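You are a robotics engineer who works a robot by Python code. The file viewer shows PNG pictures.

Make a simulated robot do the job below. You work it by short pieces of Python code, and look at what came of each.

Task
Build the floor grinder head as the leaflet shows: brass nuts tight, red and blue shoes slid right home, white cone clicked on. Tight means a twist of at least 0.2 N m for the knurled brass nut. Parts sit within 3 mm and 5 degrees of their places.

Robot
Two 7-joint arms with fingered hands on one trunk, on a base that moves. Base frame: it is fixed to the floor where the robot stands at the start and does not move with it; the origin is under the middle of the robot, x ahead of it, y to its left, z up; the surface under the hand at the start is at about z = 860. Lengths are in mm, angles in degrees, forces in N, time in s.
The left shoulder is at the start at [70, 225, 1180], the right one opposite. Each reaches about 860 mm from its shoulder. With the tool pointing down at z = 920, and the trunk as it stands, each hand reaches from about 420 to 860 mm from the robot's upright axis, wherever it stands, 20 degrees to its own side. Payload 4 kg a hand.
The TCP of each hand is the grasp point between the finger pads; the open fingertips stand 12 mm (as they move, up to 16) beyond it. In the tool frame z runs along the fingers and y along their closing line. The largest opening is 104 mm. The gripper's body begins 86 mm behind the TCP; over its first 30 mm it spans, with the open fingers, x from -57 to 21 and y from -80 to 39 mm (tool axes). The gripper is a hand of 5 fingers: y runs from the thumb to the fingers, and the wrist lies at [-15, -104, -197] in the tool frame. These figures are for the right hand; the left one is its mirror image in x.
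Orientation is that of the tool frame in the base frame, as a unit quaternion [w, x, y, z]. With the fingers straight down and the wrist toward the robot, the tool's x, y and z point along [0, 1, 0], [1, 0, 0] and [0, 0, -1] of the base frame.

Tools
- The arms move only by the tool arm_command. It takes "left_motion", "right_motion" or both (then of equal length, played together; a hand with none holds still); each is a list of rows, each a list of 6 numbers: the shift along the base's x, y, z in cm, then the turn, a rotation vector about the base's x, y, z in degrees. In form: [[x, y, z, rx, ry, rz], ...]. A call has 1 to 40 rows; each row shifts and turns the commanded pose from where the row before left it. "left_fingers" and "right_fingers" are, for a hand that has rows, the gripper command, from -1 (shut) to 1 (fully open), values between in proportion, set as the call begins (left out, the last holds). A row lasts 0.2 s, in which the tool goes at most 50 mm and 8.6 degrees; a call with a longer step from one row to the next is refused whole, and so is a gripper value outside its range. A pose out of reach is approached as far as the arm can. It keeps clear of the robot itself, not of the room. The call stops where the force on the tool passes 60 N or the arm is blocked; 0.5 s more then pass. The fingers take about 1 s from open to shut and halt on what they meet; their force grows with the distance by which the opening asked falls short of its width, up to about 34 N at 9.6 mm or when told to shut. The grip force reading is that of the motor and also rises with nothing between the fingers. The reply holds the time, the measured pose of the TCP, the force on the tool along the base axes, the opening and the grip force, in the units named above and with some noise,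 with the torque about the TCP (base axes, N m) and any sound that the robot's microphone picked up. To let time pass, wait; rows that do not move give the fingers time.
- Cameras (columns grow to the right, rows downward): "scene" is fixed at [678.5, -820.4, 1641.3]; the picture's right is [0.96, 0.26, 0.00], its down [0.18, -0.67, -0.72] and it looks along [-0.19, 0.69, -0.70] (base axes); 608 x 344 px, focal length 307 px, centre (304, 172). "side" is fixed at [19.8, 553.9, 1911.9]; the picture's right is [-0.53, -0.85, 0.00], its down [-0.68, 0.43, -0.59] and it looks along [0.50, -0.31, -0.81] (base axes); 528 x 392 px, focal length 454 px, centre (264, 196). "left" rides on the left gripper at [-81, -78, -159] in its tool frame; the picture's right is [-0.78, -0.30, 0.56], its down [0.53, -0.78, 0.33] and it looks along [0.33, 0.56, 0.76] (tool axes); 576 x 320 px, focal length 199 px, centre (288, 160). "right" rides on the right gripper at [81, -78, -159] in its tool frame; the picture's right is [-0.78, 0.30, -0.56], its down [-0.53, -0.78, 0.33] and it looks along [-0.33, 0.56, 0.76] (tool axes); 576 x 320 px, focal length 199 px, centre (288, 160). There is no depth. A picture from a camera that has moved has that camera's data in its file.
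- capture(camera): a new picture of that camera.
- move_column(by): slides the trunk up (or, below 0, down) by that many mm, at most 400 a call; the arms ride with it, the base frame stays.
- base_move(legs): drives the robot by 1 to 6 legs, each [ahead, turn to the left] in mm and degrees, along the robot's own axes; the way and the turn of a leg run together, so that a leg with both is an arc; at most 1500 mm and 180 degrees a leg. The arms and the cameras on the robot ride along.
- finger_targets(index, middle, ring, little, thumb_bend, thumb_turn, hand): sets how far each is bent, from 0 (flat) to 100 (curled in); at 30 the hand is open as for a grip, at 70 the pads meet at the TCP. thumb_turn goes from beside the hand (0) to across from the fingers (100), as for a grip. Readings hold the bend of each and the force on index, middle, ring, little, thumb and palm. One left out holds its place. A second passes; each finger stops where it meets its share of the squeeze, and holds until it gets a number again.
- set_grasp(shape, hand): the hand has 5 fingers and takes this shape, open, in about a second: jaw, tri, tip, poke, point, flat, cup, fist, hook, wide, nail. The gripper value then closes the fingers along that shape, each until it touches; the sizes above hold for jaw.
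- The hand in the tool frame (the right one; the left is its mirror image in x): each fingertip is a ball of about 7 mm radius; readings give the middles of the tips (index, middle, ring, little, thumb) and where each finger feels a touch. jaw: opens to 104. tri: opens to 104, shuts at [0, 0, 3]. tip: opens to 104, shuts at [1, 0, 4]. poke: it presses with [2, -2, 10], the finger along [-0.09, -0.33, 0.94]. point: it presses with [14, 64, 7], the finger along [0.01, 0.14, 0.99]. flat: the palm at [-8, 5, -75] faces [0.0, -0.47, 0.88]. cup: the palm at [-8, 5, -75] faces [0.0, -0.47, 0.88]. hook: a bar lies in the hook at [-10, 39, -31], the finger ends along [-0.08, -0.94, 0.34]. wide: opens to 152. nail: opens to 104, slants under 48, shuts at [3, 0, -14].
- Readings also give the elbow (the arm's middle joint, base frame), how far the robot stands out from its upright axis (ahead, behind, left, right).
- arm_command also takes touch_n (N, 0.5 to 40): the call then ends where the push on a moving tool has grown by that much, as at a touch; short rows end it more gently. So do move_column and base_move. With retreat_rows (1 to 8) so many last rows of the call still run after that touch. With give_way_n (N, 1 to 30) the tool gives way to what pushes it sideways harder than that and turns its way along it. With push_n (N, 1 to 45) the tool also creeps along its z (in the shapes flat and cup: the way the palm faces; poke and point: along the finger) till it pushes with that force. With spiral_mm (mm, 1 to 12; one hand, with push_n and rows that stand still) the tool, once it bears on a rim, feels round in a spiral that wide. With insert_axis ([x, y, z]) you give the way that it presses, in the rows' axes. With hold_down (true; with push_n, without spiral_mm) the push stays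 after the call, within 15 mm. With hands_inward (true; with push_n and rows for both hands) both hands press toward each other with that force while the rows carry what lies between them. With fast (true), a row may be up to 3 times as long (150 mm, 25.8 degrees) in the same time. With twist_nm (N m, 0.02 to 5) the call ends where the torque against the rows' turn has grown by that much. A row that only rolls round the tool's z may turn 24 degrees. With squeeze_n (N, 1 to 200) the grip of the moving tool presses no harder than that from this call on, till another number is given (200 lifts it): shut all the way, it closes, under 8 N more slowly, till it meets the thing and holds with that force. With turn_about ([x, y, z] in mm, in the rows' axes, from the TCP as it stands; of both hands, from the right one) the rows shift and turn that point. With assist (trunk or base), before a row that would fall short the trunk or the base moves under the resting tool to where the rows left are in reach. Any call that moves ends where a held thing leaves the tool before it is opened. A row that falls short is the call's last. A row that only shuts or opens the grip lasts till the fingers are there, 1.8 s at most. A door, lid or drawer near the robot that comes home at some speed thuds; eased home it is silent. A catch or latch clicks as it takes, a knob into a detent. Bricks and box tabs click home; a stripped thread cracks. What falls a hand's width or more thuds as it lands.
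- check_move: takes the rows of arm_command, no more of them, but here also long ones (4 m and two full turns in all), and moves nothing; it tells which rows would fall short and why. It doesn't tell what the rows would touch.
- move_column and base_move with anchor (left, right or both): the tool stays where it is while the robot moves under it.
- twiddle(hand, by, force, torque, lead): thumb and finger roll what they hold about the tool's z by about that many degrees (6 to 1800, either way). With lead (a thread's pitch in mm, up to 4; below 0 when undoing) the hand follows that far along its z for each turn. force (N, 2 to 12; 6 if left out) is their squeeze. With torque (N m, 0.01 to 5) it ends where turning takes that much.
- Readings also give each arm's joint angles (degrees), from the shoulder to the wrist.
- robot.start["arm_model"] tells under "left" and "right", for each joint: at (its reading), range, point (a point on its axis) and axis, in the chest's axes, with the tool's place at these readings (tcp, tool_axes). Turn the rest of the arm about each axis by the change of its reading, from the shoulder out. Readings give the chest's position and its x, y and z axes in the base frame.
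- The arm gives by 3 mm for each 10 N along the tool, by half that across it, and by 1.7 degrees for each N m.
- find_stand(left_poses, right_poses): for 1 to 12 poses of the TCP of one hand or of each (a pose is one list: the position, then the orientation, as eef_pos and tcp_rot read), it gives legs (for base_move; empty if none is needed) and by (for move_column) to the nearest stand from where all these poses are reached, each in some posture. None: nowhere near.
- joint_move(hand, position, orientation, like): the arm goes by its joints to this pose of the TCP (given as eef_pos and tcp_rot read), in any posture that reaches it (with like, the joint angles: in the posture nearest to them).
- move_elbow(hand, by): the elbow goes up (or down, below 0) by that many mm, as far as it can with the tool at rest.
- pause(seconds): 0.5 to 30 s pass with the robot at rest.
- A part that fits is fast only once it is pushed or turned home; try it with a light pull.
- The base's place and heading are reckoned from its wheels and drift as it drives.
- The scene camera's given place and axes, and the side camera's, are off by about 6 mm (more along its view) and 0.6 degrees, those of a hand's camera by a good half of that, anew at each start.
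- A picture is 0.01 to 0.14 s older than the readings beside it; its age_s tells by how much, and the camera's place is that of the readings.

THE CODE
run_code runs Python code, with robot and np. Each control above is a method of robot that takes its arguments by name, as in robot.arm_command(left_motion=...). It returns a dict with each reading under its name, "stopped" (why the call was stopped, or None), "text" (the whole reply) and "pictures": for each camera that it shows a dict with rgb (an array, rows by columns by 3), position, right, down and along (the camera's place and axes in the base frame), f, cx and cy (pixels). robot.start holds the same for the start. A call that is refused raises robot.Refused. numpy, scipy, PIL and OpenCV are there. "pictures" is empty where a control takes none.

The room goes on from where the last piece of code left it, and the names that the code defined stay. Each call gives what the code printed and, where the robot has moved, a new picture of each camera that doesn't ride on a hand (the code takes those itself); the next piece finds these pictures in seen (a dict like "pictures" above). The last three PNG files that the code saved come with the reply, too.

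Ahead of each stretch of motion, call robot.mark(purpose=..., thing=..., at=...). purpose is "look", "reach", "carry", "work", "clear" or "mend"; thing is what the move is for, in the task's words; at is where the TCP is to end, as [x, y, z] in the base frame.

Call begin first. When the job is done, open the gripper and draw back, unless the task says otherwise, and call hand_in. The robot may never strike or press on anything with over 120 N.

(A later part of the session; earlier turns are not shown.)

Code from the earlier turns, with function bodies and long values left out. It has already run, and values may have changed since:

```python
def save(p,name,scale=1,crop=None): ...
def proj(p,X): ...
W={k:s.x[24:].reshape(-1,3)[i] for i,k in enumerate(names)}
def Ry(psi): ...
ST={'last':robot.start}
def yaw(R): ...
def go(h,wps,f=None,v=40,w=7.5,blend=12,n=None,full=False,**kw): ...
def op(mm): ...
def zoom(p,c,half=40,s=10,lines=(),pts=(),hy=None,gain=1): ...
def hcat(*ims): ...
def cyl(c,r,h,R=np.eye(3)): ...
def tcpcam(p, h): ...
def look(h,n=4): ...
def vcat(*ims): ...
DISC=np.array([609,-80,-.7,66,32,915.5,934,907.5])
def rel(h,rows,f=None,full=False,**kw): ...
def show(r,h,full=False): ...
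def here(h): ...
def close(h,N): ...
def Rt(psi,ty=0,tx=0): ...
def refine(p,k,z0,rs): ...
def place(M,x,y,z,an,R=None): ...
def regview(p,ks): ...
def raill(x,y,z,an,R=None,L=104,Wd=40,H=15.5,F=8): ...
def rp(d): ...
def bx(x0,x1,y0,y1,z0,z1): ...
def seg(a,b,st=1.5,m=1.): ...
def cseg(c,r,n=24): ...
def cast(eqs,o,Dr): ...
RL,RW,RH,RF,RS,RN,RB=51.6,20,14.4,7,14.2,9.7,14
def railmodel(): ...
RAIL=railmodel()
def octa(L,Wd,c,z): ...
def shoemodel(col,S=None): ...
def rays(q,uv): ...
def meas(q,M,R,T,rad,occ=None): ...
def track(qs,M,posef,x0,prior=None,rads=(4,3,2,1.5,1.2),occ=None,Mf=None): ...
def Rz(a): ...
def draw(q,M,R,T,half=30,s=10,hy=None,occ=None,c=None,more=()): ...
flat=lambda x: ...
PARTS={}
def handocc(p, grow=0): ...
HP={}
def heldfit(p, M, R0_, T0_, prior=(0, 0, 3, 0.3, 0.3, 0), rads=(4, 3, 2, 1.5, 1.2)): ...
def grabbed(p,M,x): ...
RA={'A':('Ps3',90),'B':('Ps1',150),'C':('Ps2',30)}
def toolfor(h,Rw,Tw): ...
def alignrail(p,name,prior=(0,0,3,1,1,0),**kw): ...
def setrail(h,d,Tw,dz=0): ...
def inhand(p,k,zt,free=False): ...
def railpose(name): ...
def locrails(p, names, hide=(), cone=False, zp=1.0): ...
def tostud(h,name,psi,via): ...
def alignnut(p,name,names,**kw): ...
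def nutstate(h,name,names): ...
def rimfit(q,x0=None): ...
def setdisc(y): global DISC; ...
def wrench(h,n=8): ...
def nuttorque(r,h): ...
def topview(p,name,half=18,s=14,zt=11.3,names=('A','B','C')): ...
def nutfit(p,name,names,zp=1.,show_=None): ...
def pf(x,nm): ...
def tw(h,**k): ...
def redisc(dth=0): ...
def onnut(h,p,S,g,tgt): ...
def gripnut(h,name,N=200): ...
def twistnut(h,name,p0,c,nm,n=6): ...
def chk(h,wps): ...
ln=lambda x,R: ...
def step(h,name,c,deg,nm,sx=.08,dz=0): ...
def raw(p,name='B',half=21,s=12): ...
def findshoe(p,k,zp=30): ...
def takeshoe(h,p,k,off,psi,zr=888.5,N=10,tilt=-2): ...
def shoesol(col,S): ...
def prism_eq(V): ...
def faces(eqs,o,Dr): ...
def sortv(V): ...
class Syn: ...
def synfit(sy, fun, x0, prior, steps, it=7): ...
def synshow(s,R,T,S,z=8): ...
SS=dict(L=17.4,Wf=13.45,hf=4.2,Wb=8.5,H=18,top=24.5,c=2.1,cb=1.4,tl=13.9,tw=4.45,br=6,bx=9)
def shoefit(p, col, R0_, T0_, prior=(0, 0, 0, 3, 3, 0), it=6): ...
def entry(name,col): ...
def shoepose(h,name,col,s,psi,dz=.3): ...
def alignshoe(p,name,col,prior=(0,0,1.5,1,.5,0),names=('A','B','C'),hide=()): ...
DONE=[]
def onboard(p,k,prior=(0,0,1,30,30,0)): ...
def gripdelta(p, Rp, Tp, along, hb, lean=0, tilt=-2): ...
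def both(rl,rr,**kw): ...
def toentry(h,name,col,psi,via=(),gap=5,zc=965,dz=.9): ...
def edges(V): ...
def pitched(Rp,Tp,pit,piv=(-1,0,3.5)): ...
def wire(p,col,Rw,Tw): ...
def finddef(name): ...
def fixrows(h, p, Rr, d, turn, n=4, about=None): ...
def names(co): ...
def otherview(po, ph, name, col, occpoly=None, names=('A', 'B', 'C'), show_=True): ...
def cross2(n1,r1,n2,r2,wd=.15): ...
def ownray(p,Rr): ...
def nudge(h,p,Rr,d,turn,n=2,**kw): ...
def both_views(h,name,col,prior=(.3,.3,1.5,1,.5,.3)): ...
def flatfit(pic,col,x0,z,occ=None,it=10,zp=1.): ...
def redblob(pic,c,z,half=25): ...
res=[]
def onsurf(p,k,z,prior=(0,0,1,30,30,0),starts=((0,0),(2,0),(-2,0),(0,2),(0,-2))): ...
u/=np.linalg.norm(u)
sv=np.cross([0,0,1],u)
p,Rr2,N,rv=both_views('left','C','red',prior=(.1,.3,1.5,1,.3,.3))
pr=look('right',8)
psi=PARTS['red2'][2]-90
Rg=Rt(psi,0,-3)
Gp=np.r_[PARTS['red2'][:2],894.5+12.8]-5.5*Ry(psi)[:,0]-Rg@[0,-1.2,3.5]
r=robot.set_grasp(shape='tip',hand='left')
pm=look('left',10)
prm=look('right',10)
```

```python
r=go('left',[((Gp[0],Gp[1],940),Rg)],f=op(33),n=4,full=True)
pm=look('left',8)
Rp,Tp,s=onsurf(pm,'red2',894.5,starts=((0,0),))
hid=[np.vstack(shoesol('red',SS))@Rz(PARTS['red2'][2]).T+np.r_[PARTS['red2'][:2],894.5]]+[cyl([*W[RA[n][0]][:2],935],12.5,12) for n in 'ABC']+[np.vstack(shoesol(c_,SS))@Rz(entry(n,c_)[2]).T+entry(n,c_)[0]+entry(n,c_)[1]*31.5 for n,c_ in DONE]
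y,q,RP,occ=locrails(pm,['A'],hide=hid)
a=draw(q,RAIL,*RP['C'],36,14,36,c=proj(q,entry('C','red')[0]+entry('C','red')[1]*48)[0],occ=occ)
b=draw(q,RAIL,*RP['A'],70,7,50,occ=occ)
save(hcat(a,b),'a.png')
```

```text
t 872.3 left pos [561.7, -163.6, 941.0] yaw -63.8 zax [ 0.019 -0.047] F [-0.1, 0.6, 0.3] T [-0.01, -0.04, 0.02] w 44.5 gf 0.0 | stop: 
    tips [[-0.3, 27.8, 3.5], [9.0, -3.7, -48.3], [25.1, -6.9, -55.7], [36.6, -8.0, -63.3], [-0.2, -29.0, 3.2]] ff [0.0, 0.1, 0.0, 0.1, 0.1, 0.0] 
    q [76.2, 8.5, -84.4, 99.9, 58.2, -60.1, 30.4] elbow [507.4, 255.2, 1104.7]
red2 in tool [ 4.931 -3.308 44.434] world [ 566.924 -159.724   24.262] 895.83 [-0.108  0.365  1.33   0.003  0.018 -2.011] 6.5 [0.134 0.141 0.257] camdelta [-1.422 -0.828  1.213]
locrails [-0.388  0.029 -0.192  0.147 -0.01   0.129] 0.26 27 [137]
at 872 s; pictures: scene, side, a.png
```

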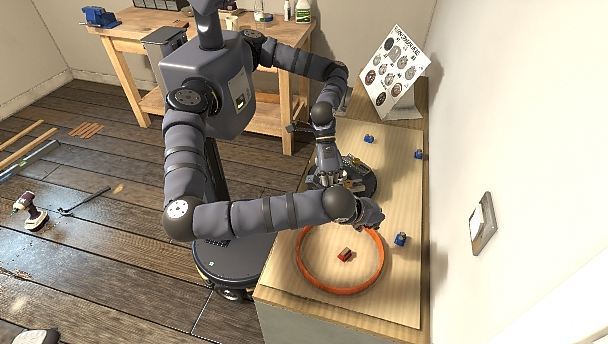

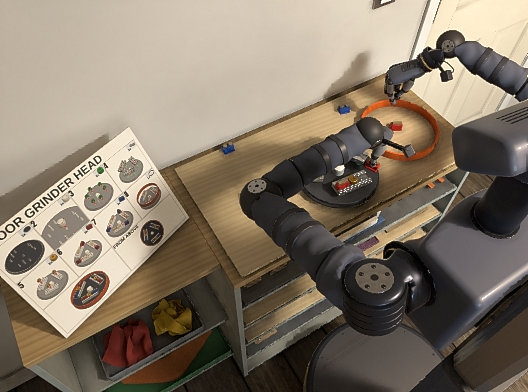

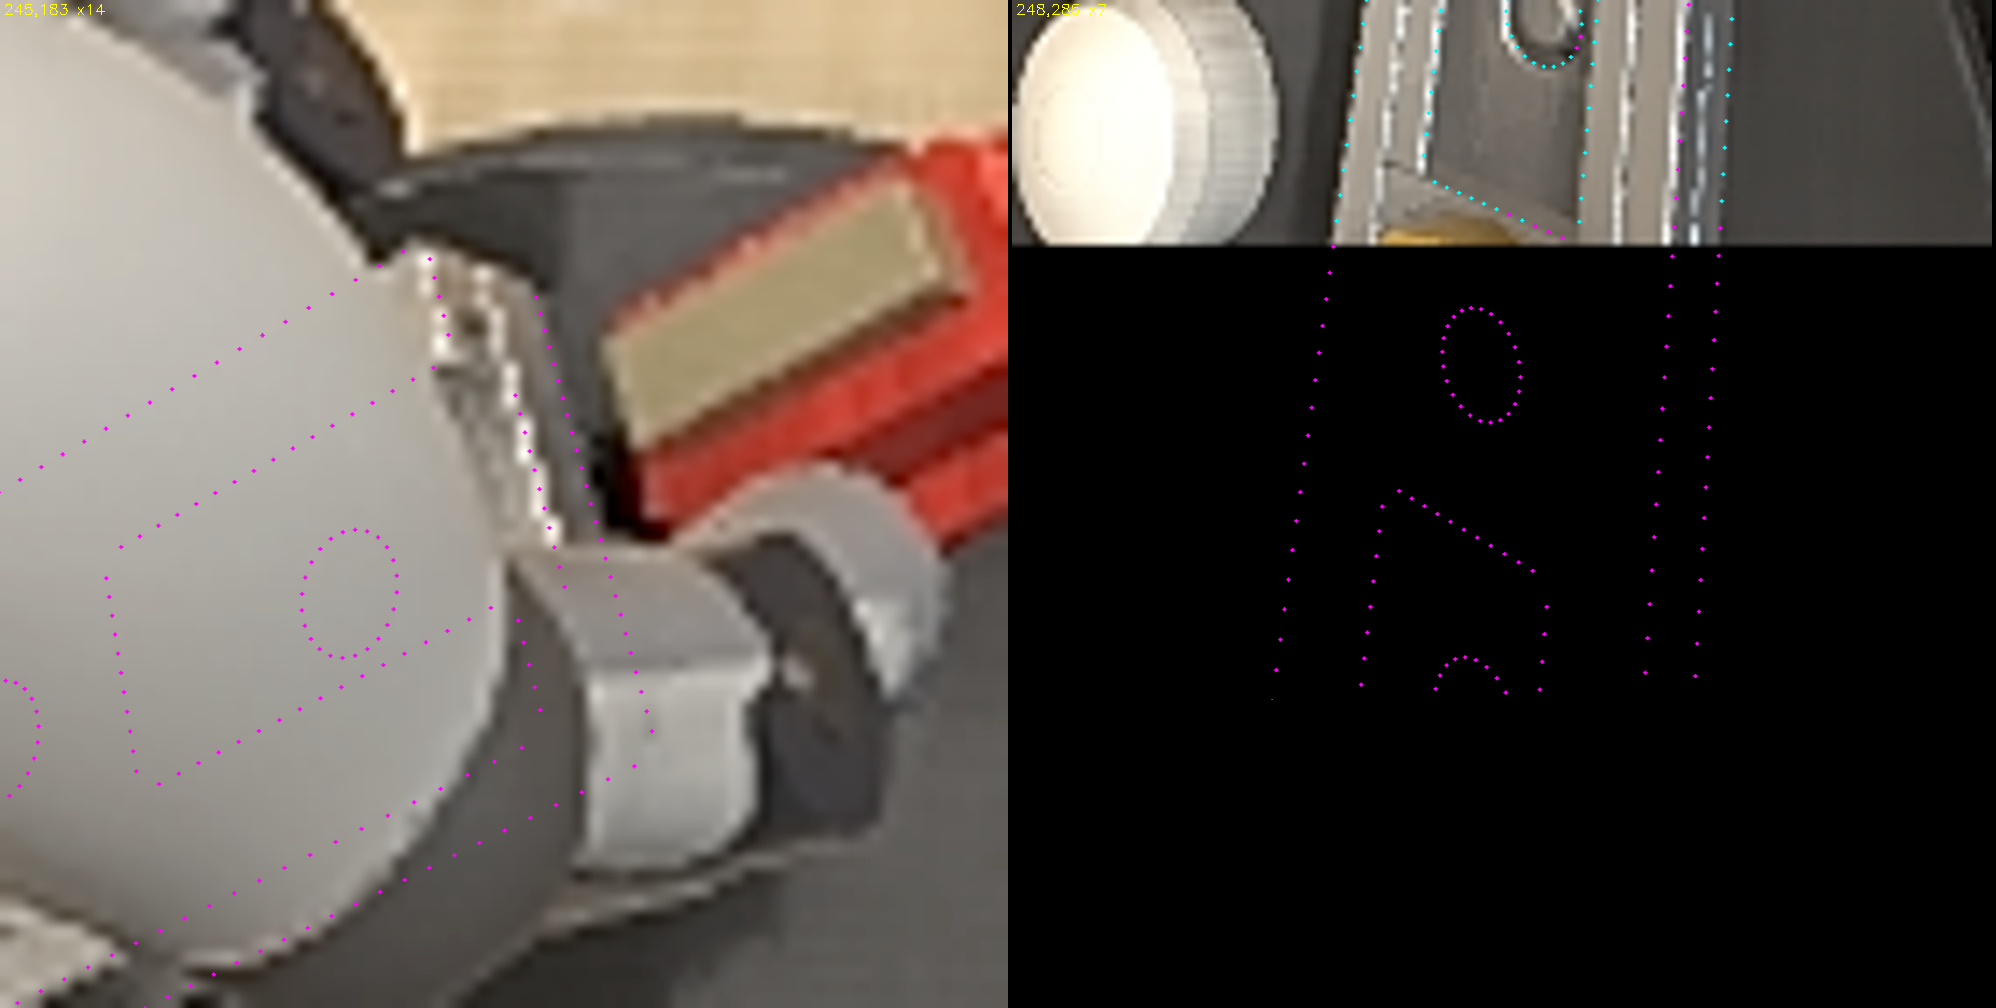

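```python
d,Rg=gripdelta(pm,Rp,Tp,5.5,12.3,tilt=-3);print(d,yaw(Rg));X=here('left')
go('left',[(X+d*[1,1,.4],Rg),(X+d+[0,0,.8],Rg)],touch_n=5,blend=4,n=5,full=True)
p=look('left',6);Rp,Tp,s=onsurf(p,'red2',894.5,starts=((0,0),));d,Rg=gripdelta(p,Rp,Tp,5.5,12.3,tilt=-3);print(d,yaw(Rg))
pr=look('right',6)
save(vcat(hcat(synshow(s,Rp,Tp,SS,6),zoom(p,(305,195),50,6,hy=40)),zoom(pr,here('left')-[0,0,10],48,10,hy=30)),'a.png')
```

```text
[ -0.796  -0.137 -28.706] -65.73785729732656
t 874.2 left pos [561.9, -164.4, 911.8] yaw -65.6 zax [ 0.016 -0.044] F [0.2, 0.0, 0.0] T [-0.03, 0.0, 0.0] w 30.1 gf 0.2 | stop: 
    tips [[-0.1, 22.6, 3.6], [9.7, -3.4, -46.8], [25.1, -6.9, -55.7], [36.4, -8.4, -62.5], [0.0, -24.3, 2.1]] ff [0.0, 0.0, 0.0, 0.1, 0.0, 0.1] 
    q [73.4, 8.6, -86.2, 98.4, 56.8, -57.2, 27.7] elbow [500.0, 255.9, 1089.9]
red2 in tool [ 6.262 -3.092 15.319] world [ 566.131 -159.246   24.708] 896.12 [-0.527  0.761  1.619 -0.005  0.005  0.447] 6.4 [0.156 0.178 0.302] camdelta [ 0.435 -0.457  0.402]
[0.094 1.476 0.38 ] -65.2915224061737
at 874 s; pictures: scene, side, a.png
```

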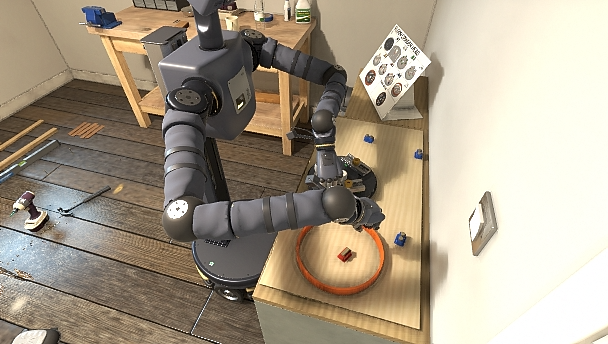

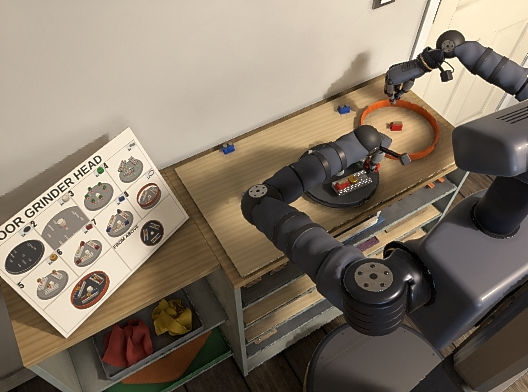

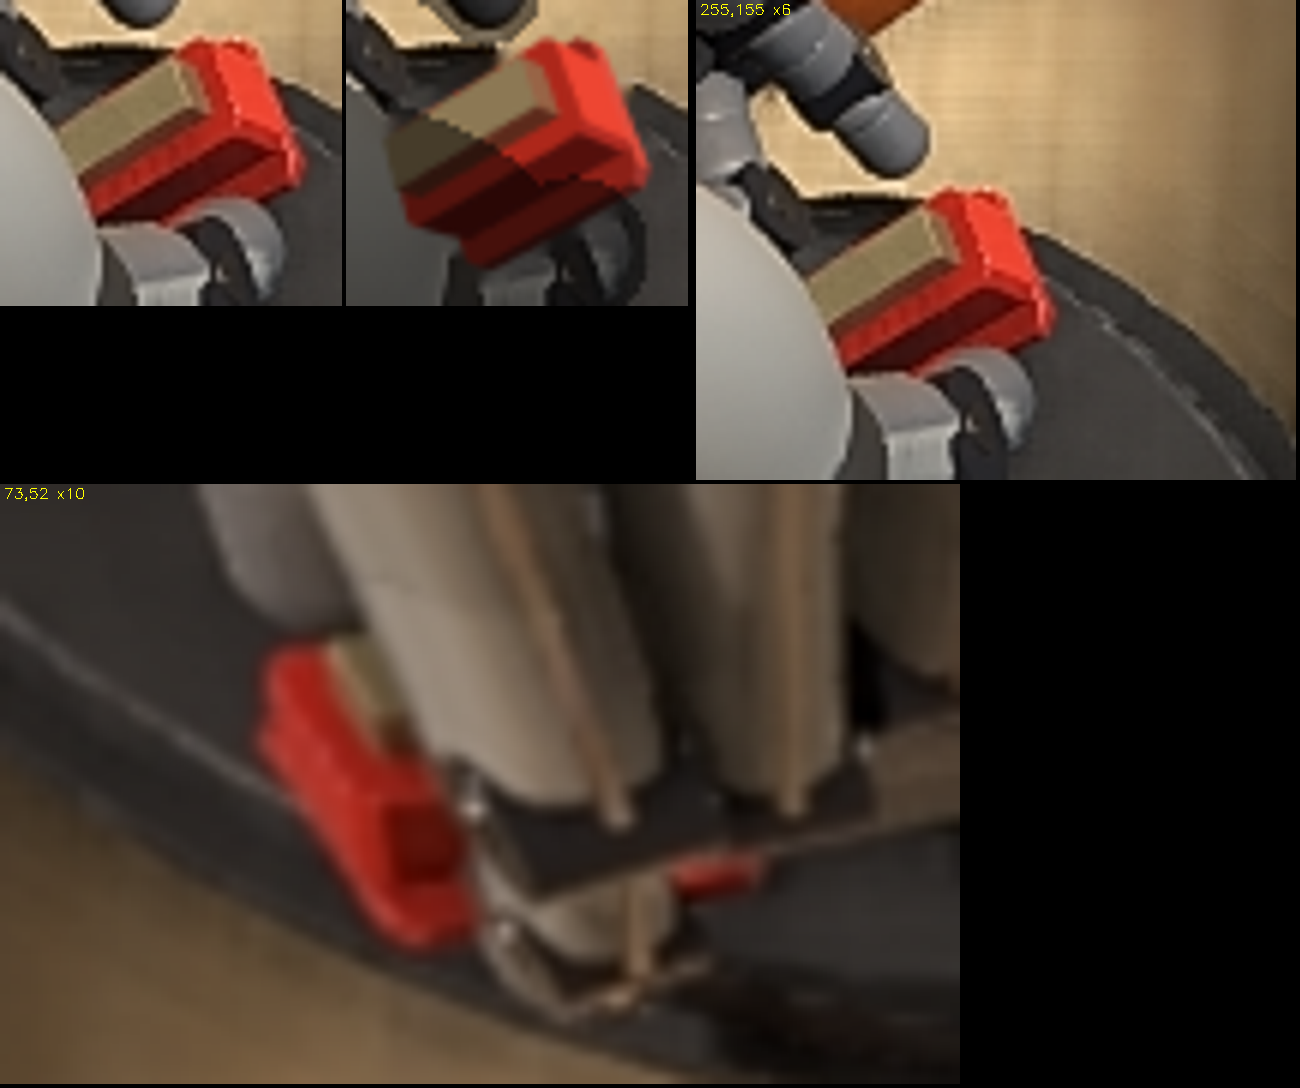

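```python
r=close('left',9)
p=look('left',6);Rp,Tp,s=onsurf(p,'red2',894.5,prior=(0,0,1,5,5,0),starts=((0,0),));HP['left']=(Rp,Tp)
a=synshow(s,Rp,Tp,SS,6)
X=here('left');print(X,PARTS['red2'])
S_,u,an=entry('C','red');print(u@(np.r_[PARTS['red2'][:2],916]-S_)-RL-SS['L'])
save(hcat(a,zoom(p,(305,195),50,6,hy=40)),'c.png')
```

```text
t 875.7 left pos [562.1, -164.1, 911.5] yaw -65.6 zax [ 0.018 -0.047] F [0.1, 0.6, -0.3] T [-0.02, -0.01, 0.03] w 13.2 gf 9.0 | stop: 
    ['left_mean force: [-0.15, 0.17, 0.34]', 'left_touch: [[-0.3, 8.7, 3.8], -, -, -, [0.1, -10.2, 3.0]]']
    tips [[-1.2, 13.3, 3.5], [9.1, -2.9, -51.8], [25.4, -6.7, -60.8], [36.0, -6.7, -65.5], [-0.1, -14.8, 3.2]] ff [8.0, 0.0, 0.0, 0.0, 8.1, 0.1] 
    q [73.4, 8.6, -86.2, 98.4, 56.7, -57.2, 27.7] elbow [500.0, 255.9, 1089.9]
red2 in tool [ 6.265 -1.524 15.798] world [ 566.94  -160.408   23.889] 895.47 [ 0.249 -1.394  0.972  0.091  0.304 -0.819] 6.3 [0.175 0.249 0.388] camdelta [ 0.487 -0.437  0.295]
[ 562.1 -164.1  911.5] [ 566.94  -160.408   23.889]
8.460134080254676
at 876 s; pictures: scene, side, c.png
```

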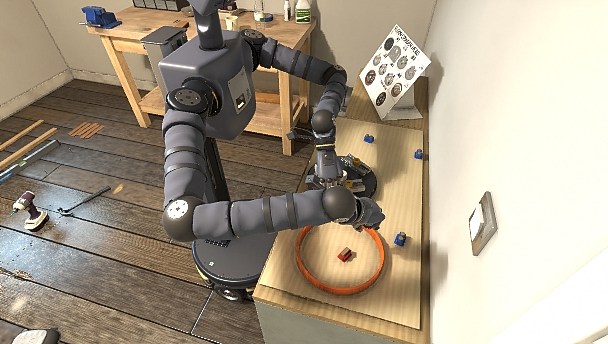

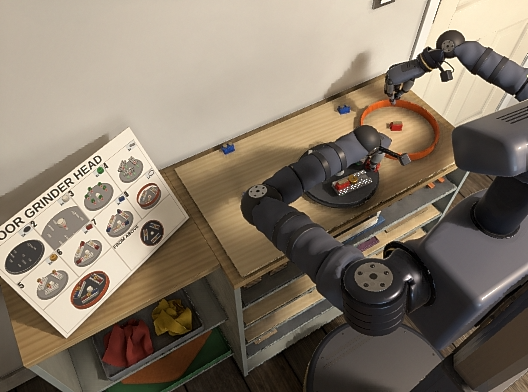

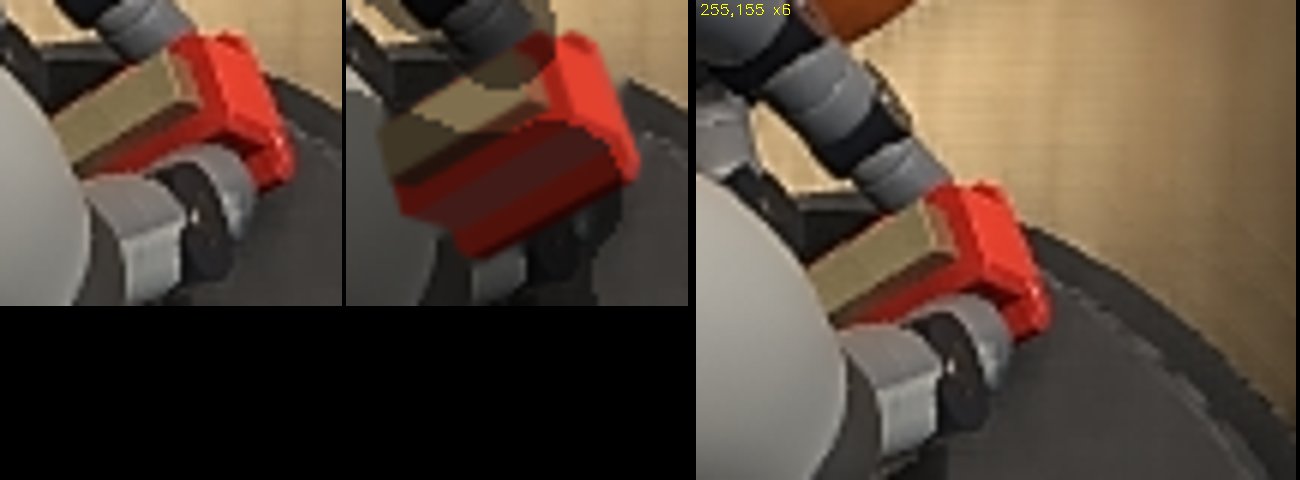

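```python
src=finddef('otherview')[-1][1].replace("z*[.6,.6,2,3,3,.6]]","z*[.3,.3,.3,3,3,.6],[6*z[:3]@(Tr-q['position'])/np.linalg.norm(Tr-q['position'])]]")
exec(src)
T,R=tcpcam(p,'left');X1,R1=shoepose('left','C','red',RL+SS['L']+6.5,-64.7,.6);d=X1-T;d[2]=22.1;X=here('left');print(d,yaw(R1))
robot.mark(purpose='carry',thing='red shoe',at=[float(v) for v in X+d])
go('left',[(X+d+u*3-[0,0,2],R1),(X+d,R1)],blend=2,n=5,full=True)
p,Rr2,N,rv=both_views('left','C','red',prior=(.3,.3,1.5,.4,.5,.3))
```

```text
[ 0.702  2.947 22.1  ] -64.09390955260629
t 877.0 left pos [562.3, -161.3, 934.7] yaw -64.5 zax [ 0.024 -0.042] F [0.3, 1.3, -1.0] T [0.01, -0.01, 0.02] w 13.2 gf 8.8 | stop: 
    ['left_touch: [[-0.9, 8.8, 4.3], -, -, -, [-0.8, -9.0, 2.9]]']
    tips [[-1.2, 13.3, 3.5], [8.7, -2.0, -57.4], [25.2, -3.7, -65.4], [36.8, -6.6, -69.4], [-0.1, -14.8, 3.2]] ff [8.1, 0.0, 0.1, 0.1, 8.1, 0.1] 
    q [75.3, 8.9, -84.5, 100.0, 57.7, -59.9, 29.5] elbow [504.6, 255.2, 1102.1]
locrails [-0.363  1.206  1.469  0.439 -0.036  0.172] 0.27 26 [131, 0, 0]
held change [-0.865  0.241 -0.445  0.694  3.047  1.296] 5.8 
 centre (along,side,up) [76.518 -0.181  2.16 ] nose [ 7.549 -0.456  1.155] turn [-0.46  -3.311  0.892]
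locrails [-0.352  0.809 -0.126 -0.708  0.028  0.93 ] 0.27 62 [18, 97, 154]
rail free [-0.154 -0.122 -0.137  0.    -0.889 -0.05 ] shoe [-1.494 -3.206 -0.763  0.186  4.611  2.17 ] 5.7 
 nose [8.752 0.961 1.047] turn [-1.386 -5.104  1.118] ray [-0.247 -0.607 -0.756]
=> nose [ 7.819 -0.006  0.264]
at 877 s; pictures: scene, side, a.png, b.png
```

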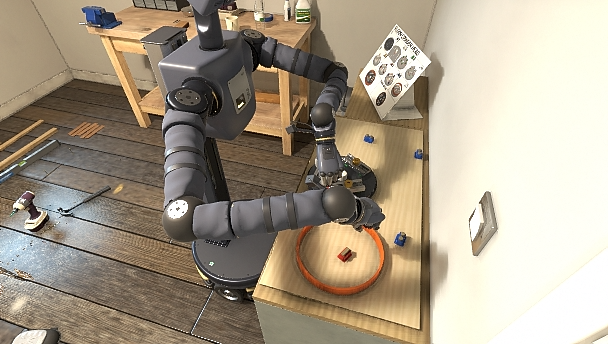

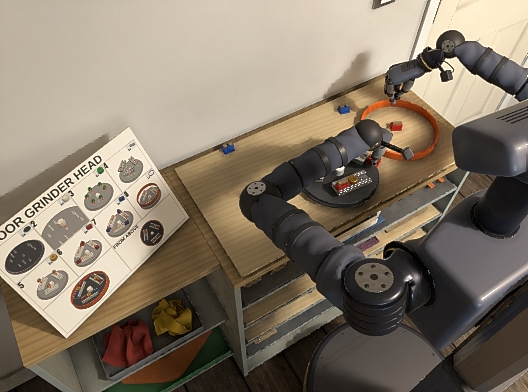

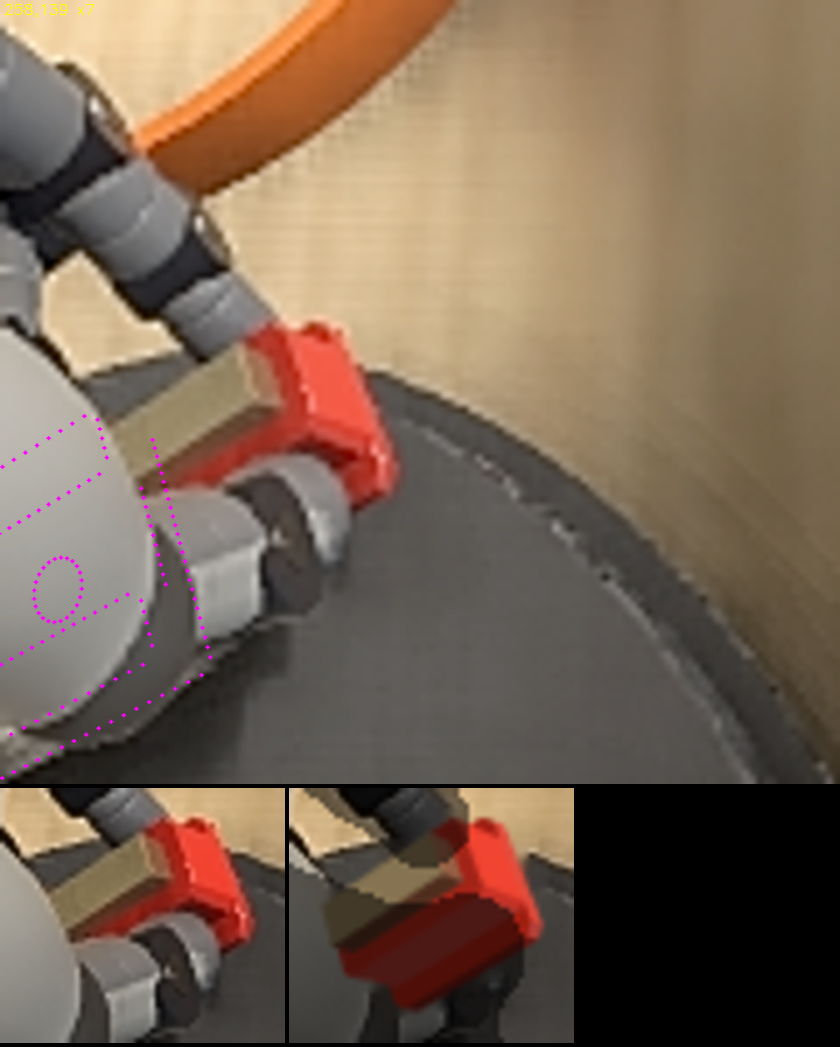

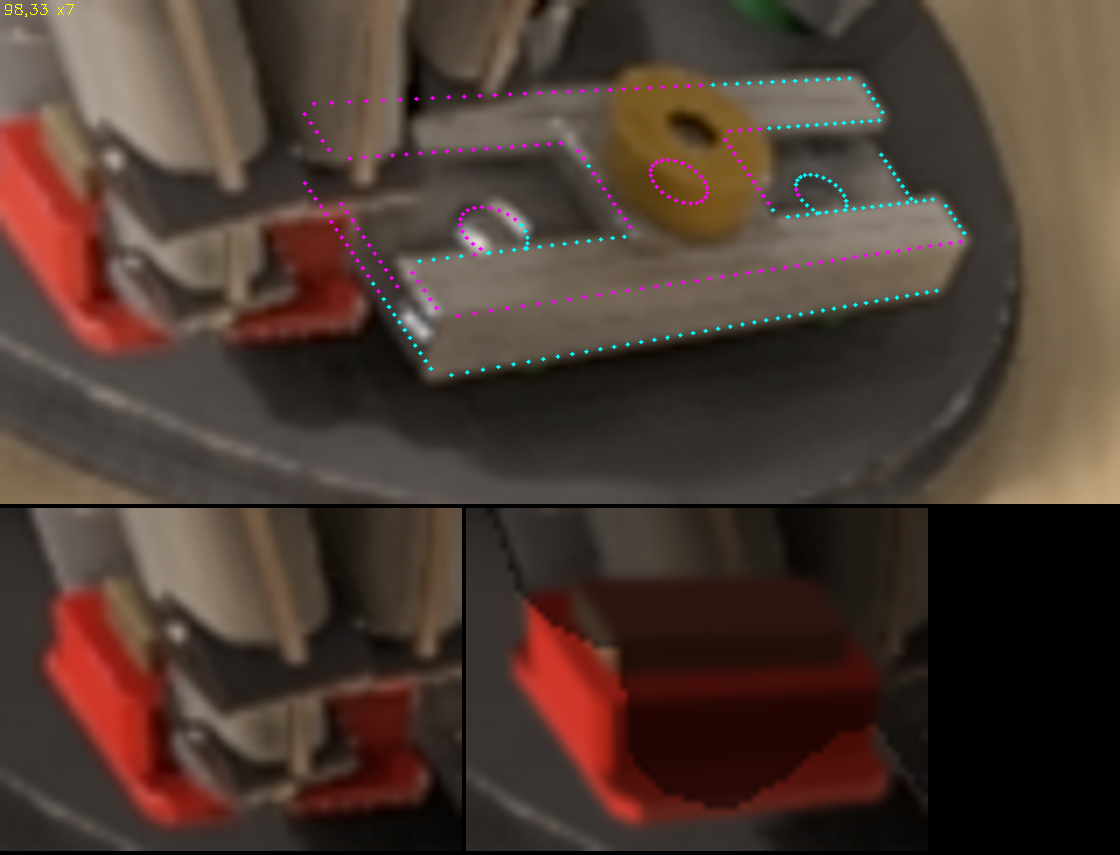

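```python
HP['left']=shoefit(p,'red',*HP['left'],(.3,.3,1.5,.6,.3,.3))[:2]
nudge('left',p,Rr2,(-5.5,0,.6),(.7,4.5,-.8),n=3,full=True)
p,Rr2,N,rv=both_views('left','C','red',prior=(.3,.3,1.5,.4,.3,.3))
```

```text
t 878.0 left pos [566.9, -158.7, 933.1] yaw -65.0 zax [ 0.097 -0.023] F [-0.1, 0.9, -1.5] T [-0.01, 0.04, -0.01] w 12.8 gf 9.3 | stop: 
    ['left_touch: [[-1.4, 9.7, 3.1], -, -, -, [-0.9, -8.8, 2.2]]']
    tips [[-1.2, 10.8, 3.7], [8.7, -2.0, -57.4], [25.2, -3.7, -65.4], [36.5, -6.8, -70.3], [-0.8, -10.9, 1.3]] ff [6.4, 0.0, 0.0, 0.0, 6.4, 0.0] 
    q [75.9, 8.7, -85.7, 101.3, 53.3, -60.6, 30.3] elbow [507.0, 256.4, 1105.1]
locrails [-1.378 -1.395  0.198  0.448 -0.105 -0.025] 0.25 24 [145, 0, 2]
held change [-2.492  0.121 -1.422  0.795  7.599 -0.47 ] 6.2 
 centre (along,side,up) [71.652  0.203  0.483] nose [ 2.757  0.158 -1.41 ] turn [-0.341 -6.248  0.131]
locrails [-0.309  0.841 -0.258 -0.59   0.02   0.881] 0.27 61 [21, 96, 145]
rail free [-0.523 -0.241 -0.35  -0.026 -2.277 -0.96 ] shoe [-1.731 -2.726  0.446  0.78   9.799  0.598] 5.3 
 nose [4.266 3.7   0.704] turn [-2.206 -9.911  1.382] ray [-0.233 -0.611 -0.756]
=> nose [ 2.767  0.81  -2.391]
at 878 s; pictures: scene, side, a.png, b.png
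```

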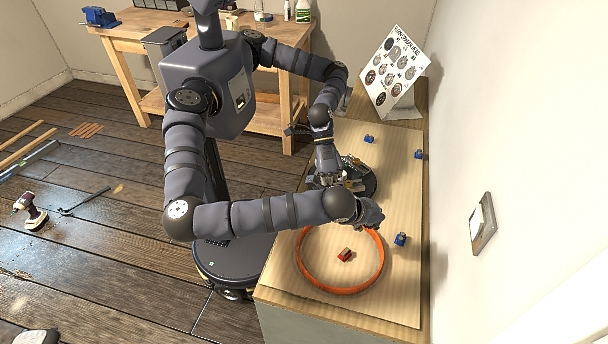

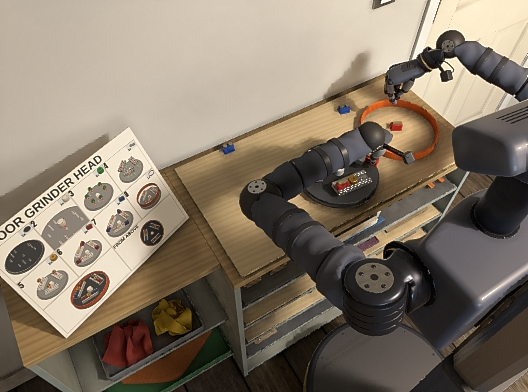

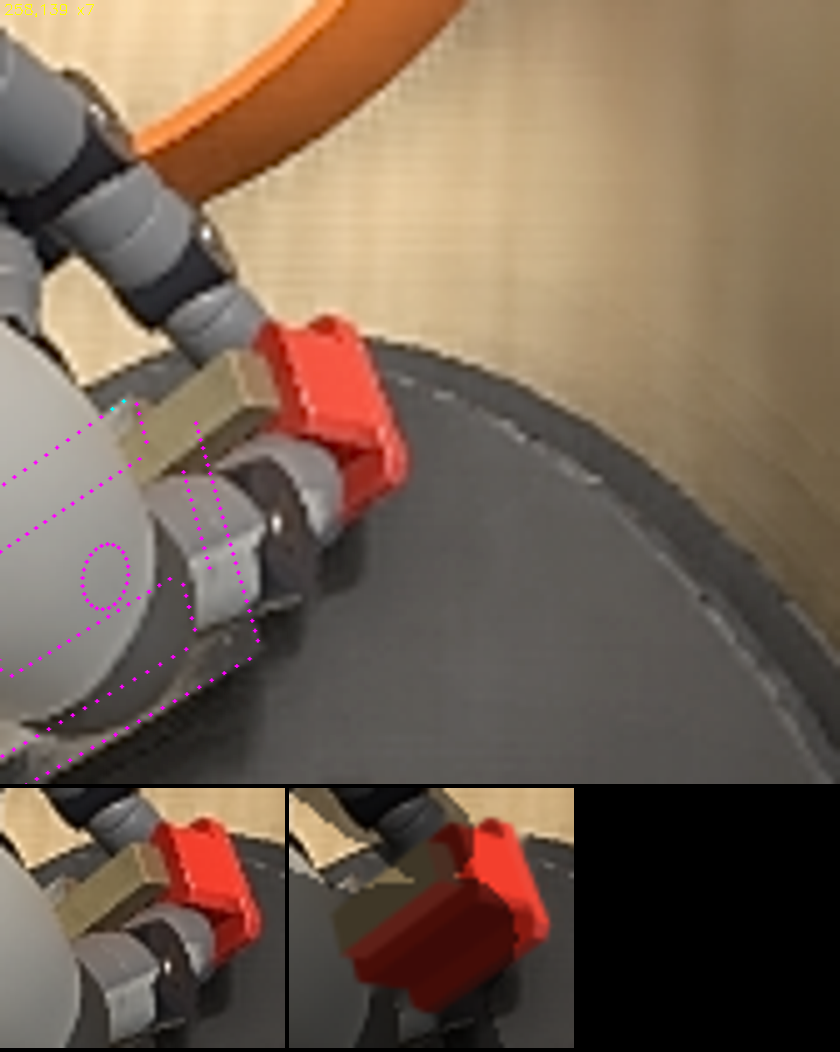

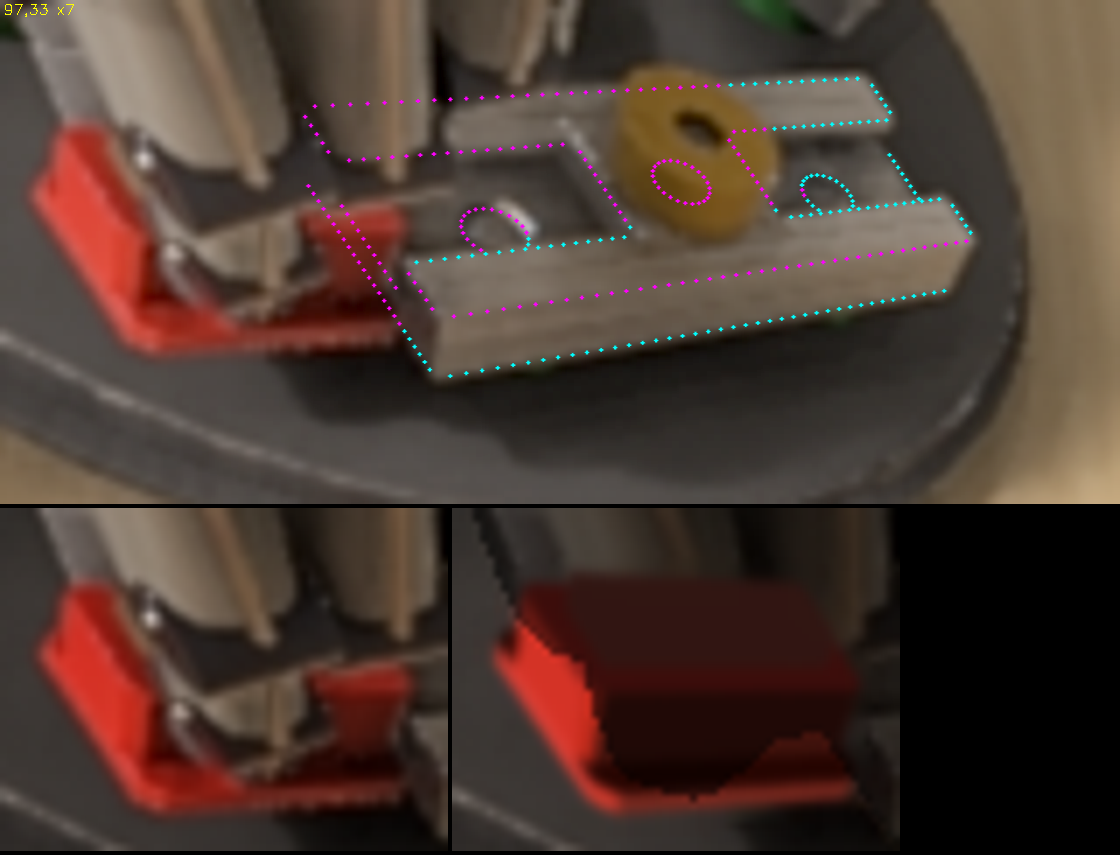

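```python
ims=[zoom(p,(300,200),32,8)]
for i in range(3):
    r=robot.pause(seconds=.5);ST['last']=r;show(r,'left',True);print(r['left_bend']);p=look('left',3);ims.append(zoom(p,(300,200),32,8))
    if r['left_gripper_width']<3: break
save(hcat(*ims),'a.png')
```

```text
t 878.5 left pos [566.9, -158.8, 933.2] yaw -65.0 zax [ 0.097 -0.023] F [-0.6, -0.4, -0.5] T [-0.01, 0.0, -0.03] w 12.1 gf 9.1 | stop: 
    ['left_mean force: [-0.4, 0.11, -1.41]', 'left_touch: [[-1.2, 9.4, 3.4], -, -, -, [-0.5, -8.6, 2.1]]']
    tips [[-1.2, 10.8, 3.7], [8.7, -2.0, -57.4], [25.2, -3.7, -65.4], [36.5, -6.8, -70.3], [-0.8, -10.9, 1.3]] ff [6.5, 0.0, 0.0, 0.1, 6.4, 0.0] 
    q [75.9, 8.7, -85.7, 101.3, 53.3, -60.6, 30.3] elbow [507.0, 256.4, 1105.1]
[67.0, 100.0, 100.0, 100.0, 65.0, 100.0]
t 879.0 left pos [566.9, -158.8, 933.2] yaw -65.0 zax [ 0.097 -0.023] F [-0.3, 0.0, -1.6] T [0.01, -0.02, -0.02] w 12.1 gf 8.8 | stop: 
    ['left_mean force: [-0.13, 0.21, -1.2]', 'left_touch: [[-0.9, 9.2, 2.1], -, -, -, [-0.9, -7.7, 2.4]]']
    tips [[-1.2, 10.8, 3.7], [8.7, -2.0, -57.4], [25.2, -3.7, -65.4], [36.5, -6.8, -70.3], [-0.8, -10.9, 1.3]] ff [6.5, 0.0, 0.0, 0.0, 6.5, 0.0] 
    q [75.9, 8.7, -85.7, 101.3, 53.3, -60.6, 30.3] elbow [507.0, 256.4, 1105.1]
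[67.0, 100.0, 100.0, 100.0, 65.0, 100.0]
t 879.5 left pos [566.9, -158.7, 933.2] yaw -65.0 zax [ 0.097 -0.023] F [0.1, 0.1, -1.6] T [0.0, 0.0, 0.0] w 12.2 gf 9.6 | stop: 
    ['left_mean force: [0.14, 0.0, -0.97]', 'left_touch: [[-1.9, 9.0, 3.5], -, -, -, [-1.1, -9.2, 1.9]]']
    tips [[-2.1, 10.0, 4.2], [8.7, -2.0, -57.4], [25.2, -3.7, -65.4], [36.5, -6.8, -70.3], [-0.8, -10.9, 1.3]] ff [6.8, 0.0, 0.0, 0.0, 6.8, 0.1] 
    q [75.9, 8.7, -85.7, 101.3, 53.3, -60.6, 30.3] elbow [507.0, 256.4, 1105.1]
[68.0, 100.0, 100.0, 100.0, 65.0, 100.0]
at 880 s; pictures: scene, side
```

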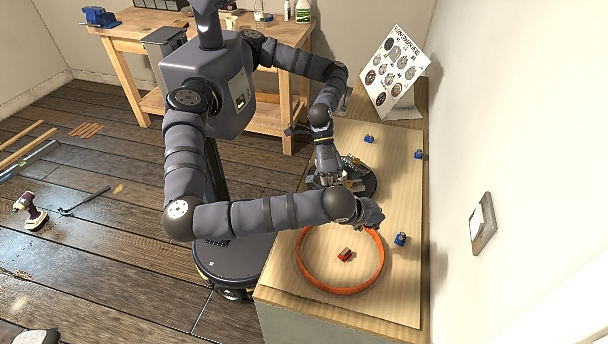

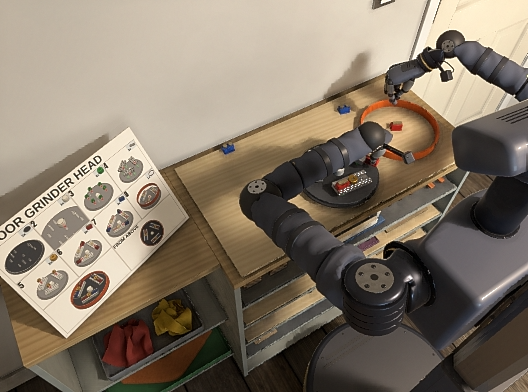

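View /tmp/a.png

```text
The path /tmp/a.png does not exist. Please provide a valid path.
```

```python
save(hcat(*ims),'c.png')
HP['left']=shoefit(p,'red',*pitched(*HP['left'],9),(.1,.3,.6,.4,.1,.3),10)[:2];print(HP['left'])
p,Rr2,N,rv=both_views('left','C','red',prior=(.3,.3,1.5,.4,.3,.3))
```

```text
(array([[ 0.976,  0.015,  0.218],
       [-0.006, -0.996,  0.094],
       [ 0.219, -0.093, -0.971]]), array([ 2.517, -1.527, 18.86 ]))
locrails [-1.486 -1.416  0.188  0.391 -0.095  0.056] 0.25 24 [146, 0, 2]
held change [-0.357  0.457  0.784 -0.249 -0.557 -0.017] 6.3 
 centre (along,side,up) [72.038  0.452 -0.373] nose [ 3.199  0.669 -2.723] turn [-1.223 -7.753 -0.8  ]
locrails [-0.346  0.886 -0.062 -0.57  -0.009  0.914] 0.27 63 [21, 99, 146]
rail free [-0.549 -0.271 -0.388 -0.022 -2.287 -0.981] shoe [ 0.434 -1.221  2.803 -0.016  1.222  0.736] 5.2 
 nose [ 4.425  3.18  -0.352] turn [ -3.354 -11.08    0.215] ray [-0.231 -0.612 -0.756]
=> nose [ 3.36   0.883 -2.949]
at 880 s; pictures: a.png, b.png
```

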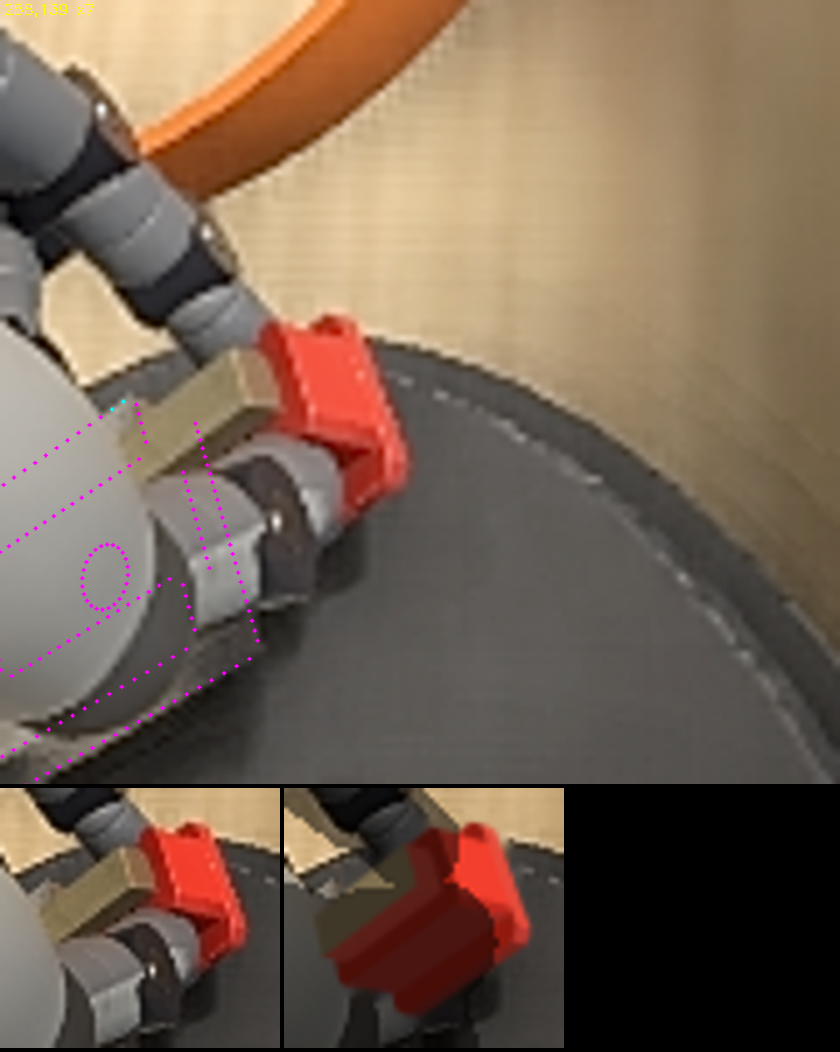

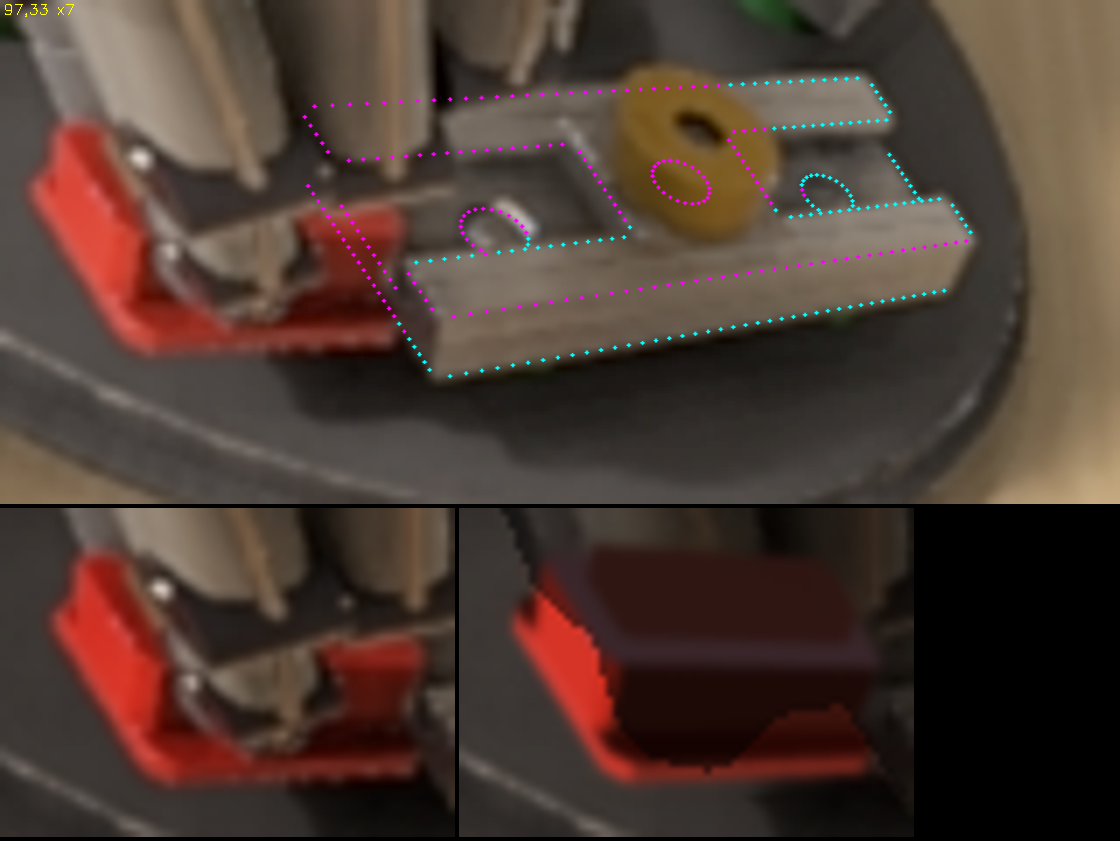

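```python
robot.mark(purpose='mend',thing='red shoe',at=[float(v) for v in here('left')+u*6])
nudge('left',p,Rr2,(6,-.9,3.3),(1.5,9,0),n=4,full=True)
p,Rr2,N,rv=both_views('left','C','red',prior=(.3,.3,1.,.4,.3,.3))
```

```text
t 880.6 left pos [558.6, -159.2, 933.8] yaw -66.3 zax [0.248 0.015] F [-0.1, 0.0, -1.2] T [0.01, -0.01, 0.02] w 12.2 gf 9.0 | stop: 
    ['left_touch: [[-1.3, 9.4, 3.0], -, -, -, [-1.3, -9.0, 2.0]]']
    tips [[-2.1, 10.0, 4.2], [8.7, -2.0, -57.4], [25.2, -3.7, -65.4], [36.5, -6.8, -70.3], [-0.8, -10.9, 1.3]] ff [6.8, 0.0, 0.1, 0.0, 6.9, 0.0] 
    q [77.3, 7.1, -89.4, 106.4, 42.7, -64.5, 36.0] elbow [506.6, 249.2, 1110.0]
locrails [-2.218 -0.043  1.055  0.042 -0.088  0.476] 0.33 21 [131, 1, 0]
held change [-0.441  0.188  0.06   0.046  0.81  -0.301] 6.4 
 centre (along,side,up) [78.581 -1.381 -0.618] nose [ 9.591 -0.844 -0.641] turn [-0.325 -0.07  -1.767]
locrails [-0.376  1.049 -0.13  -0.606 -0.161  0.773] 0.36 64 [2, 114, 189]
rail free [-0.225 -0.312 -0.337  0.003 -1.991 -0.415] shoe [ 1.375 -2.013  1.018 -0.077  1.49   0.225] 6.0 
 nose [9.637 0.545 2.489] turn [-1.673 -2.343 -1.106] ray [-0.218 -0.618 -0.755]
=> nose [ 9.428 -1.158 -0.016]
at 881 s; pictures: scene, side, a.png, b.png
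```

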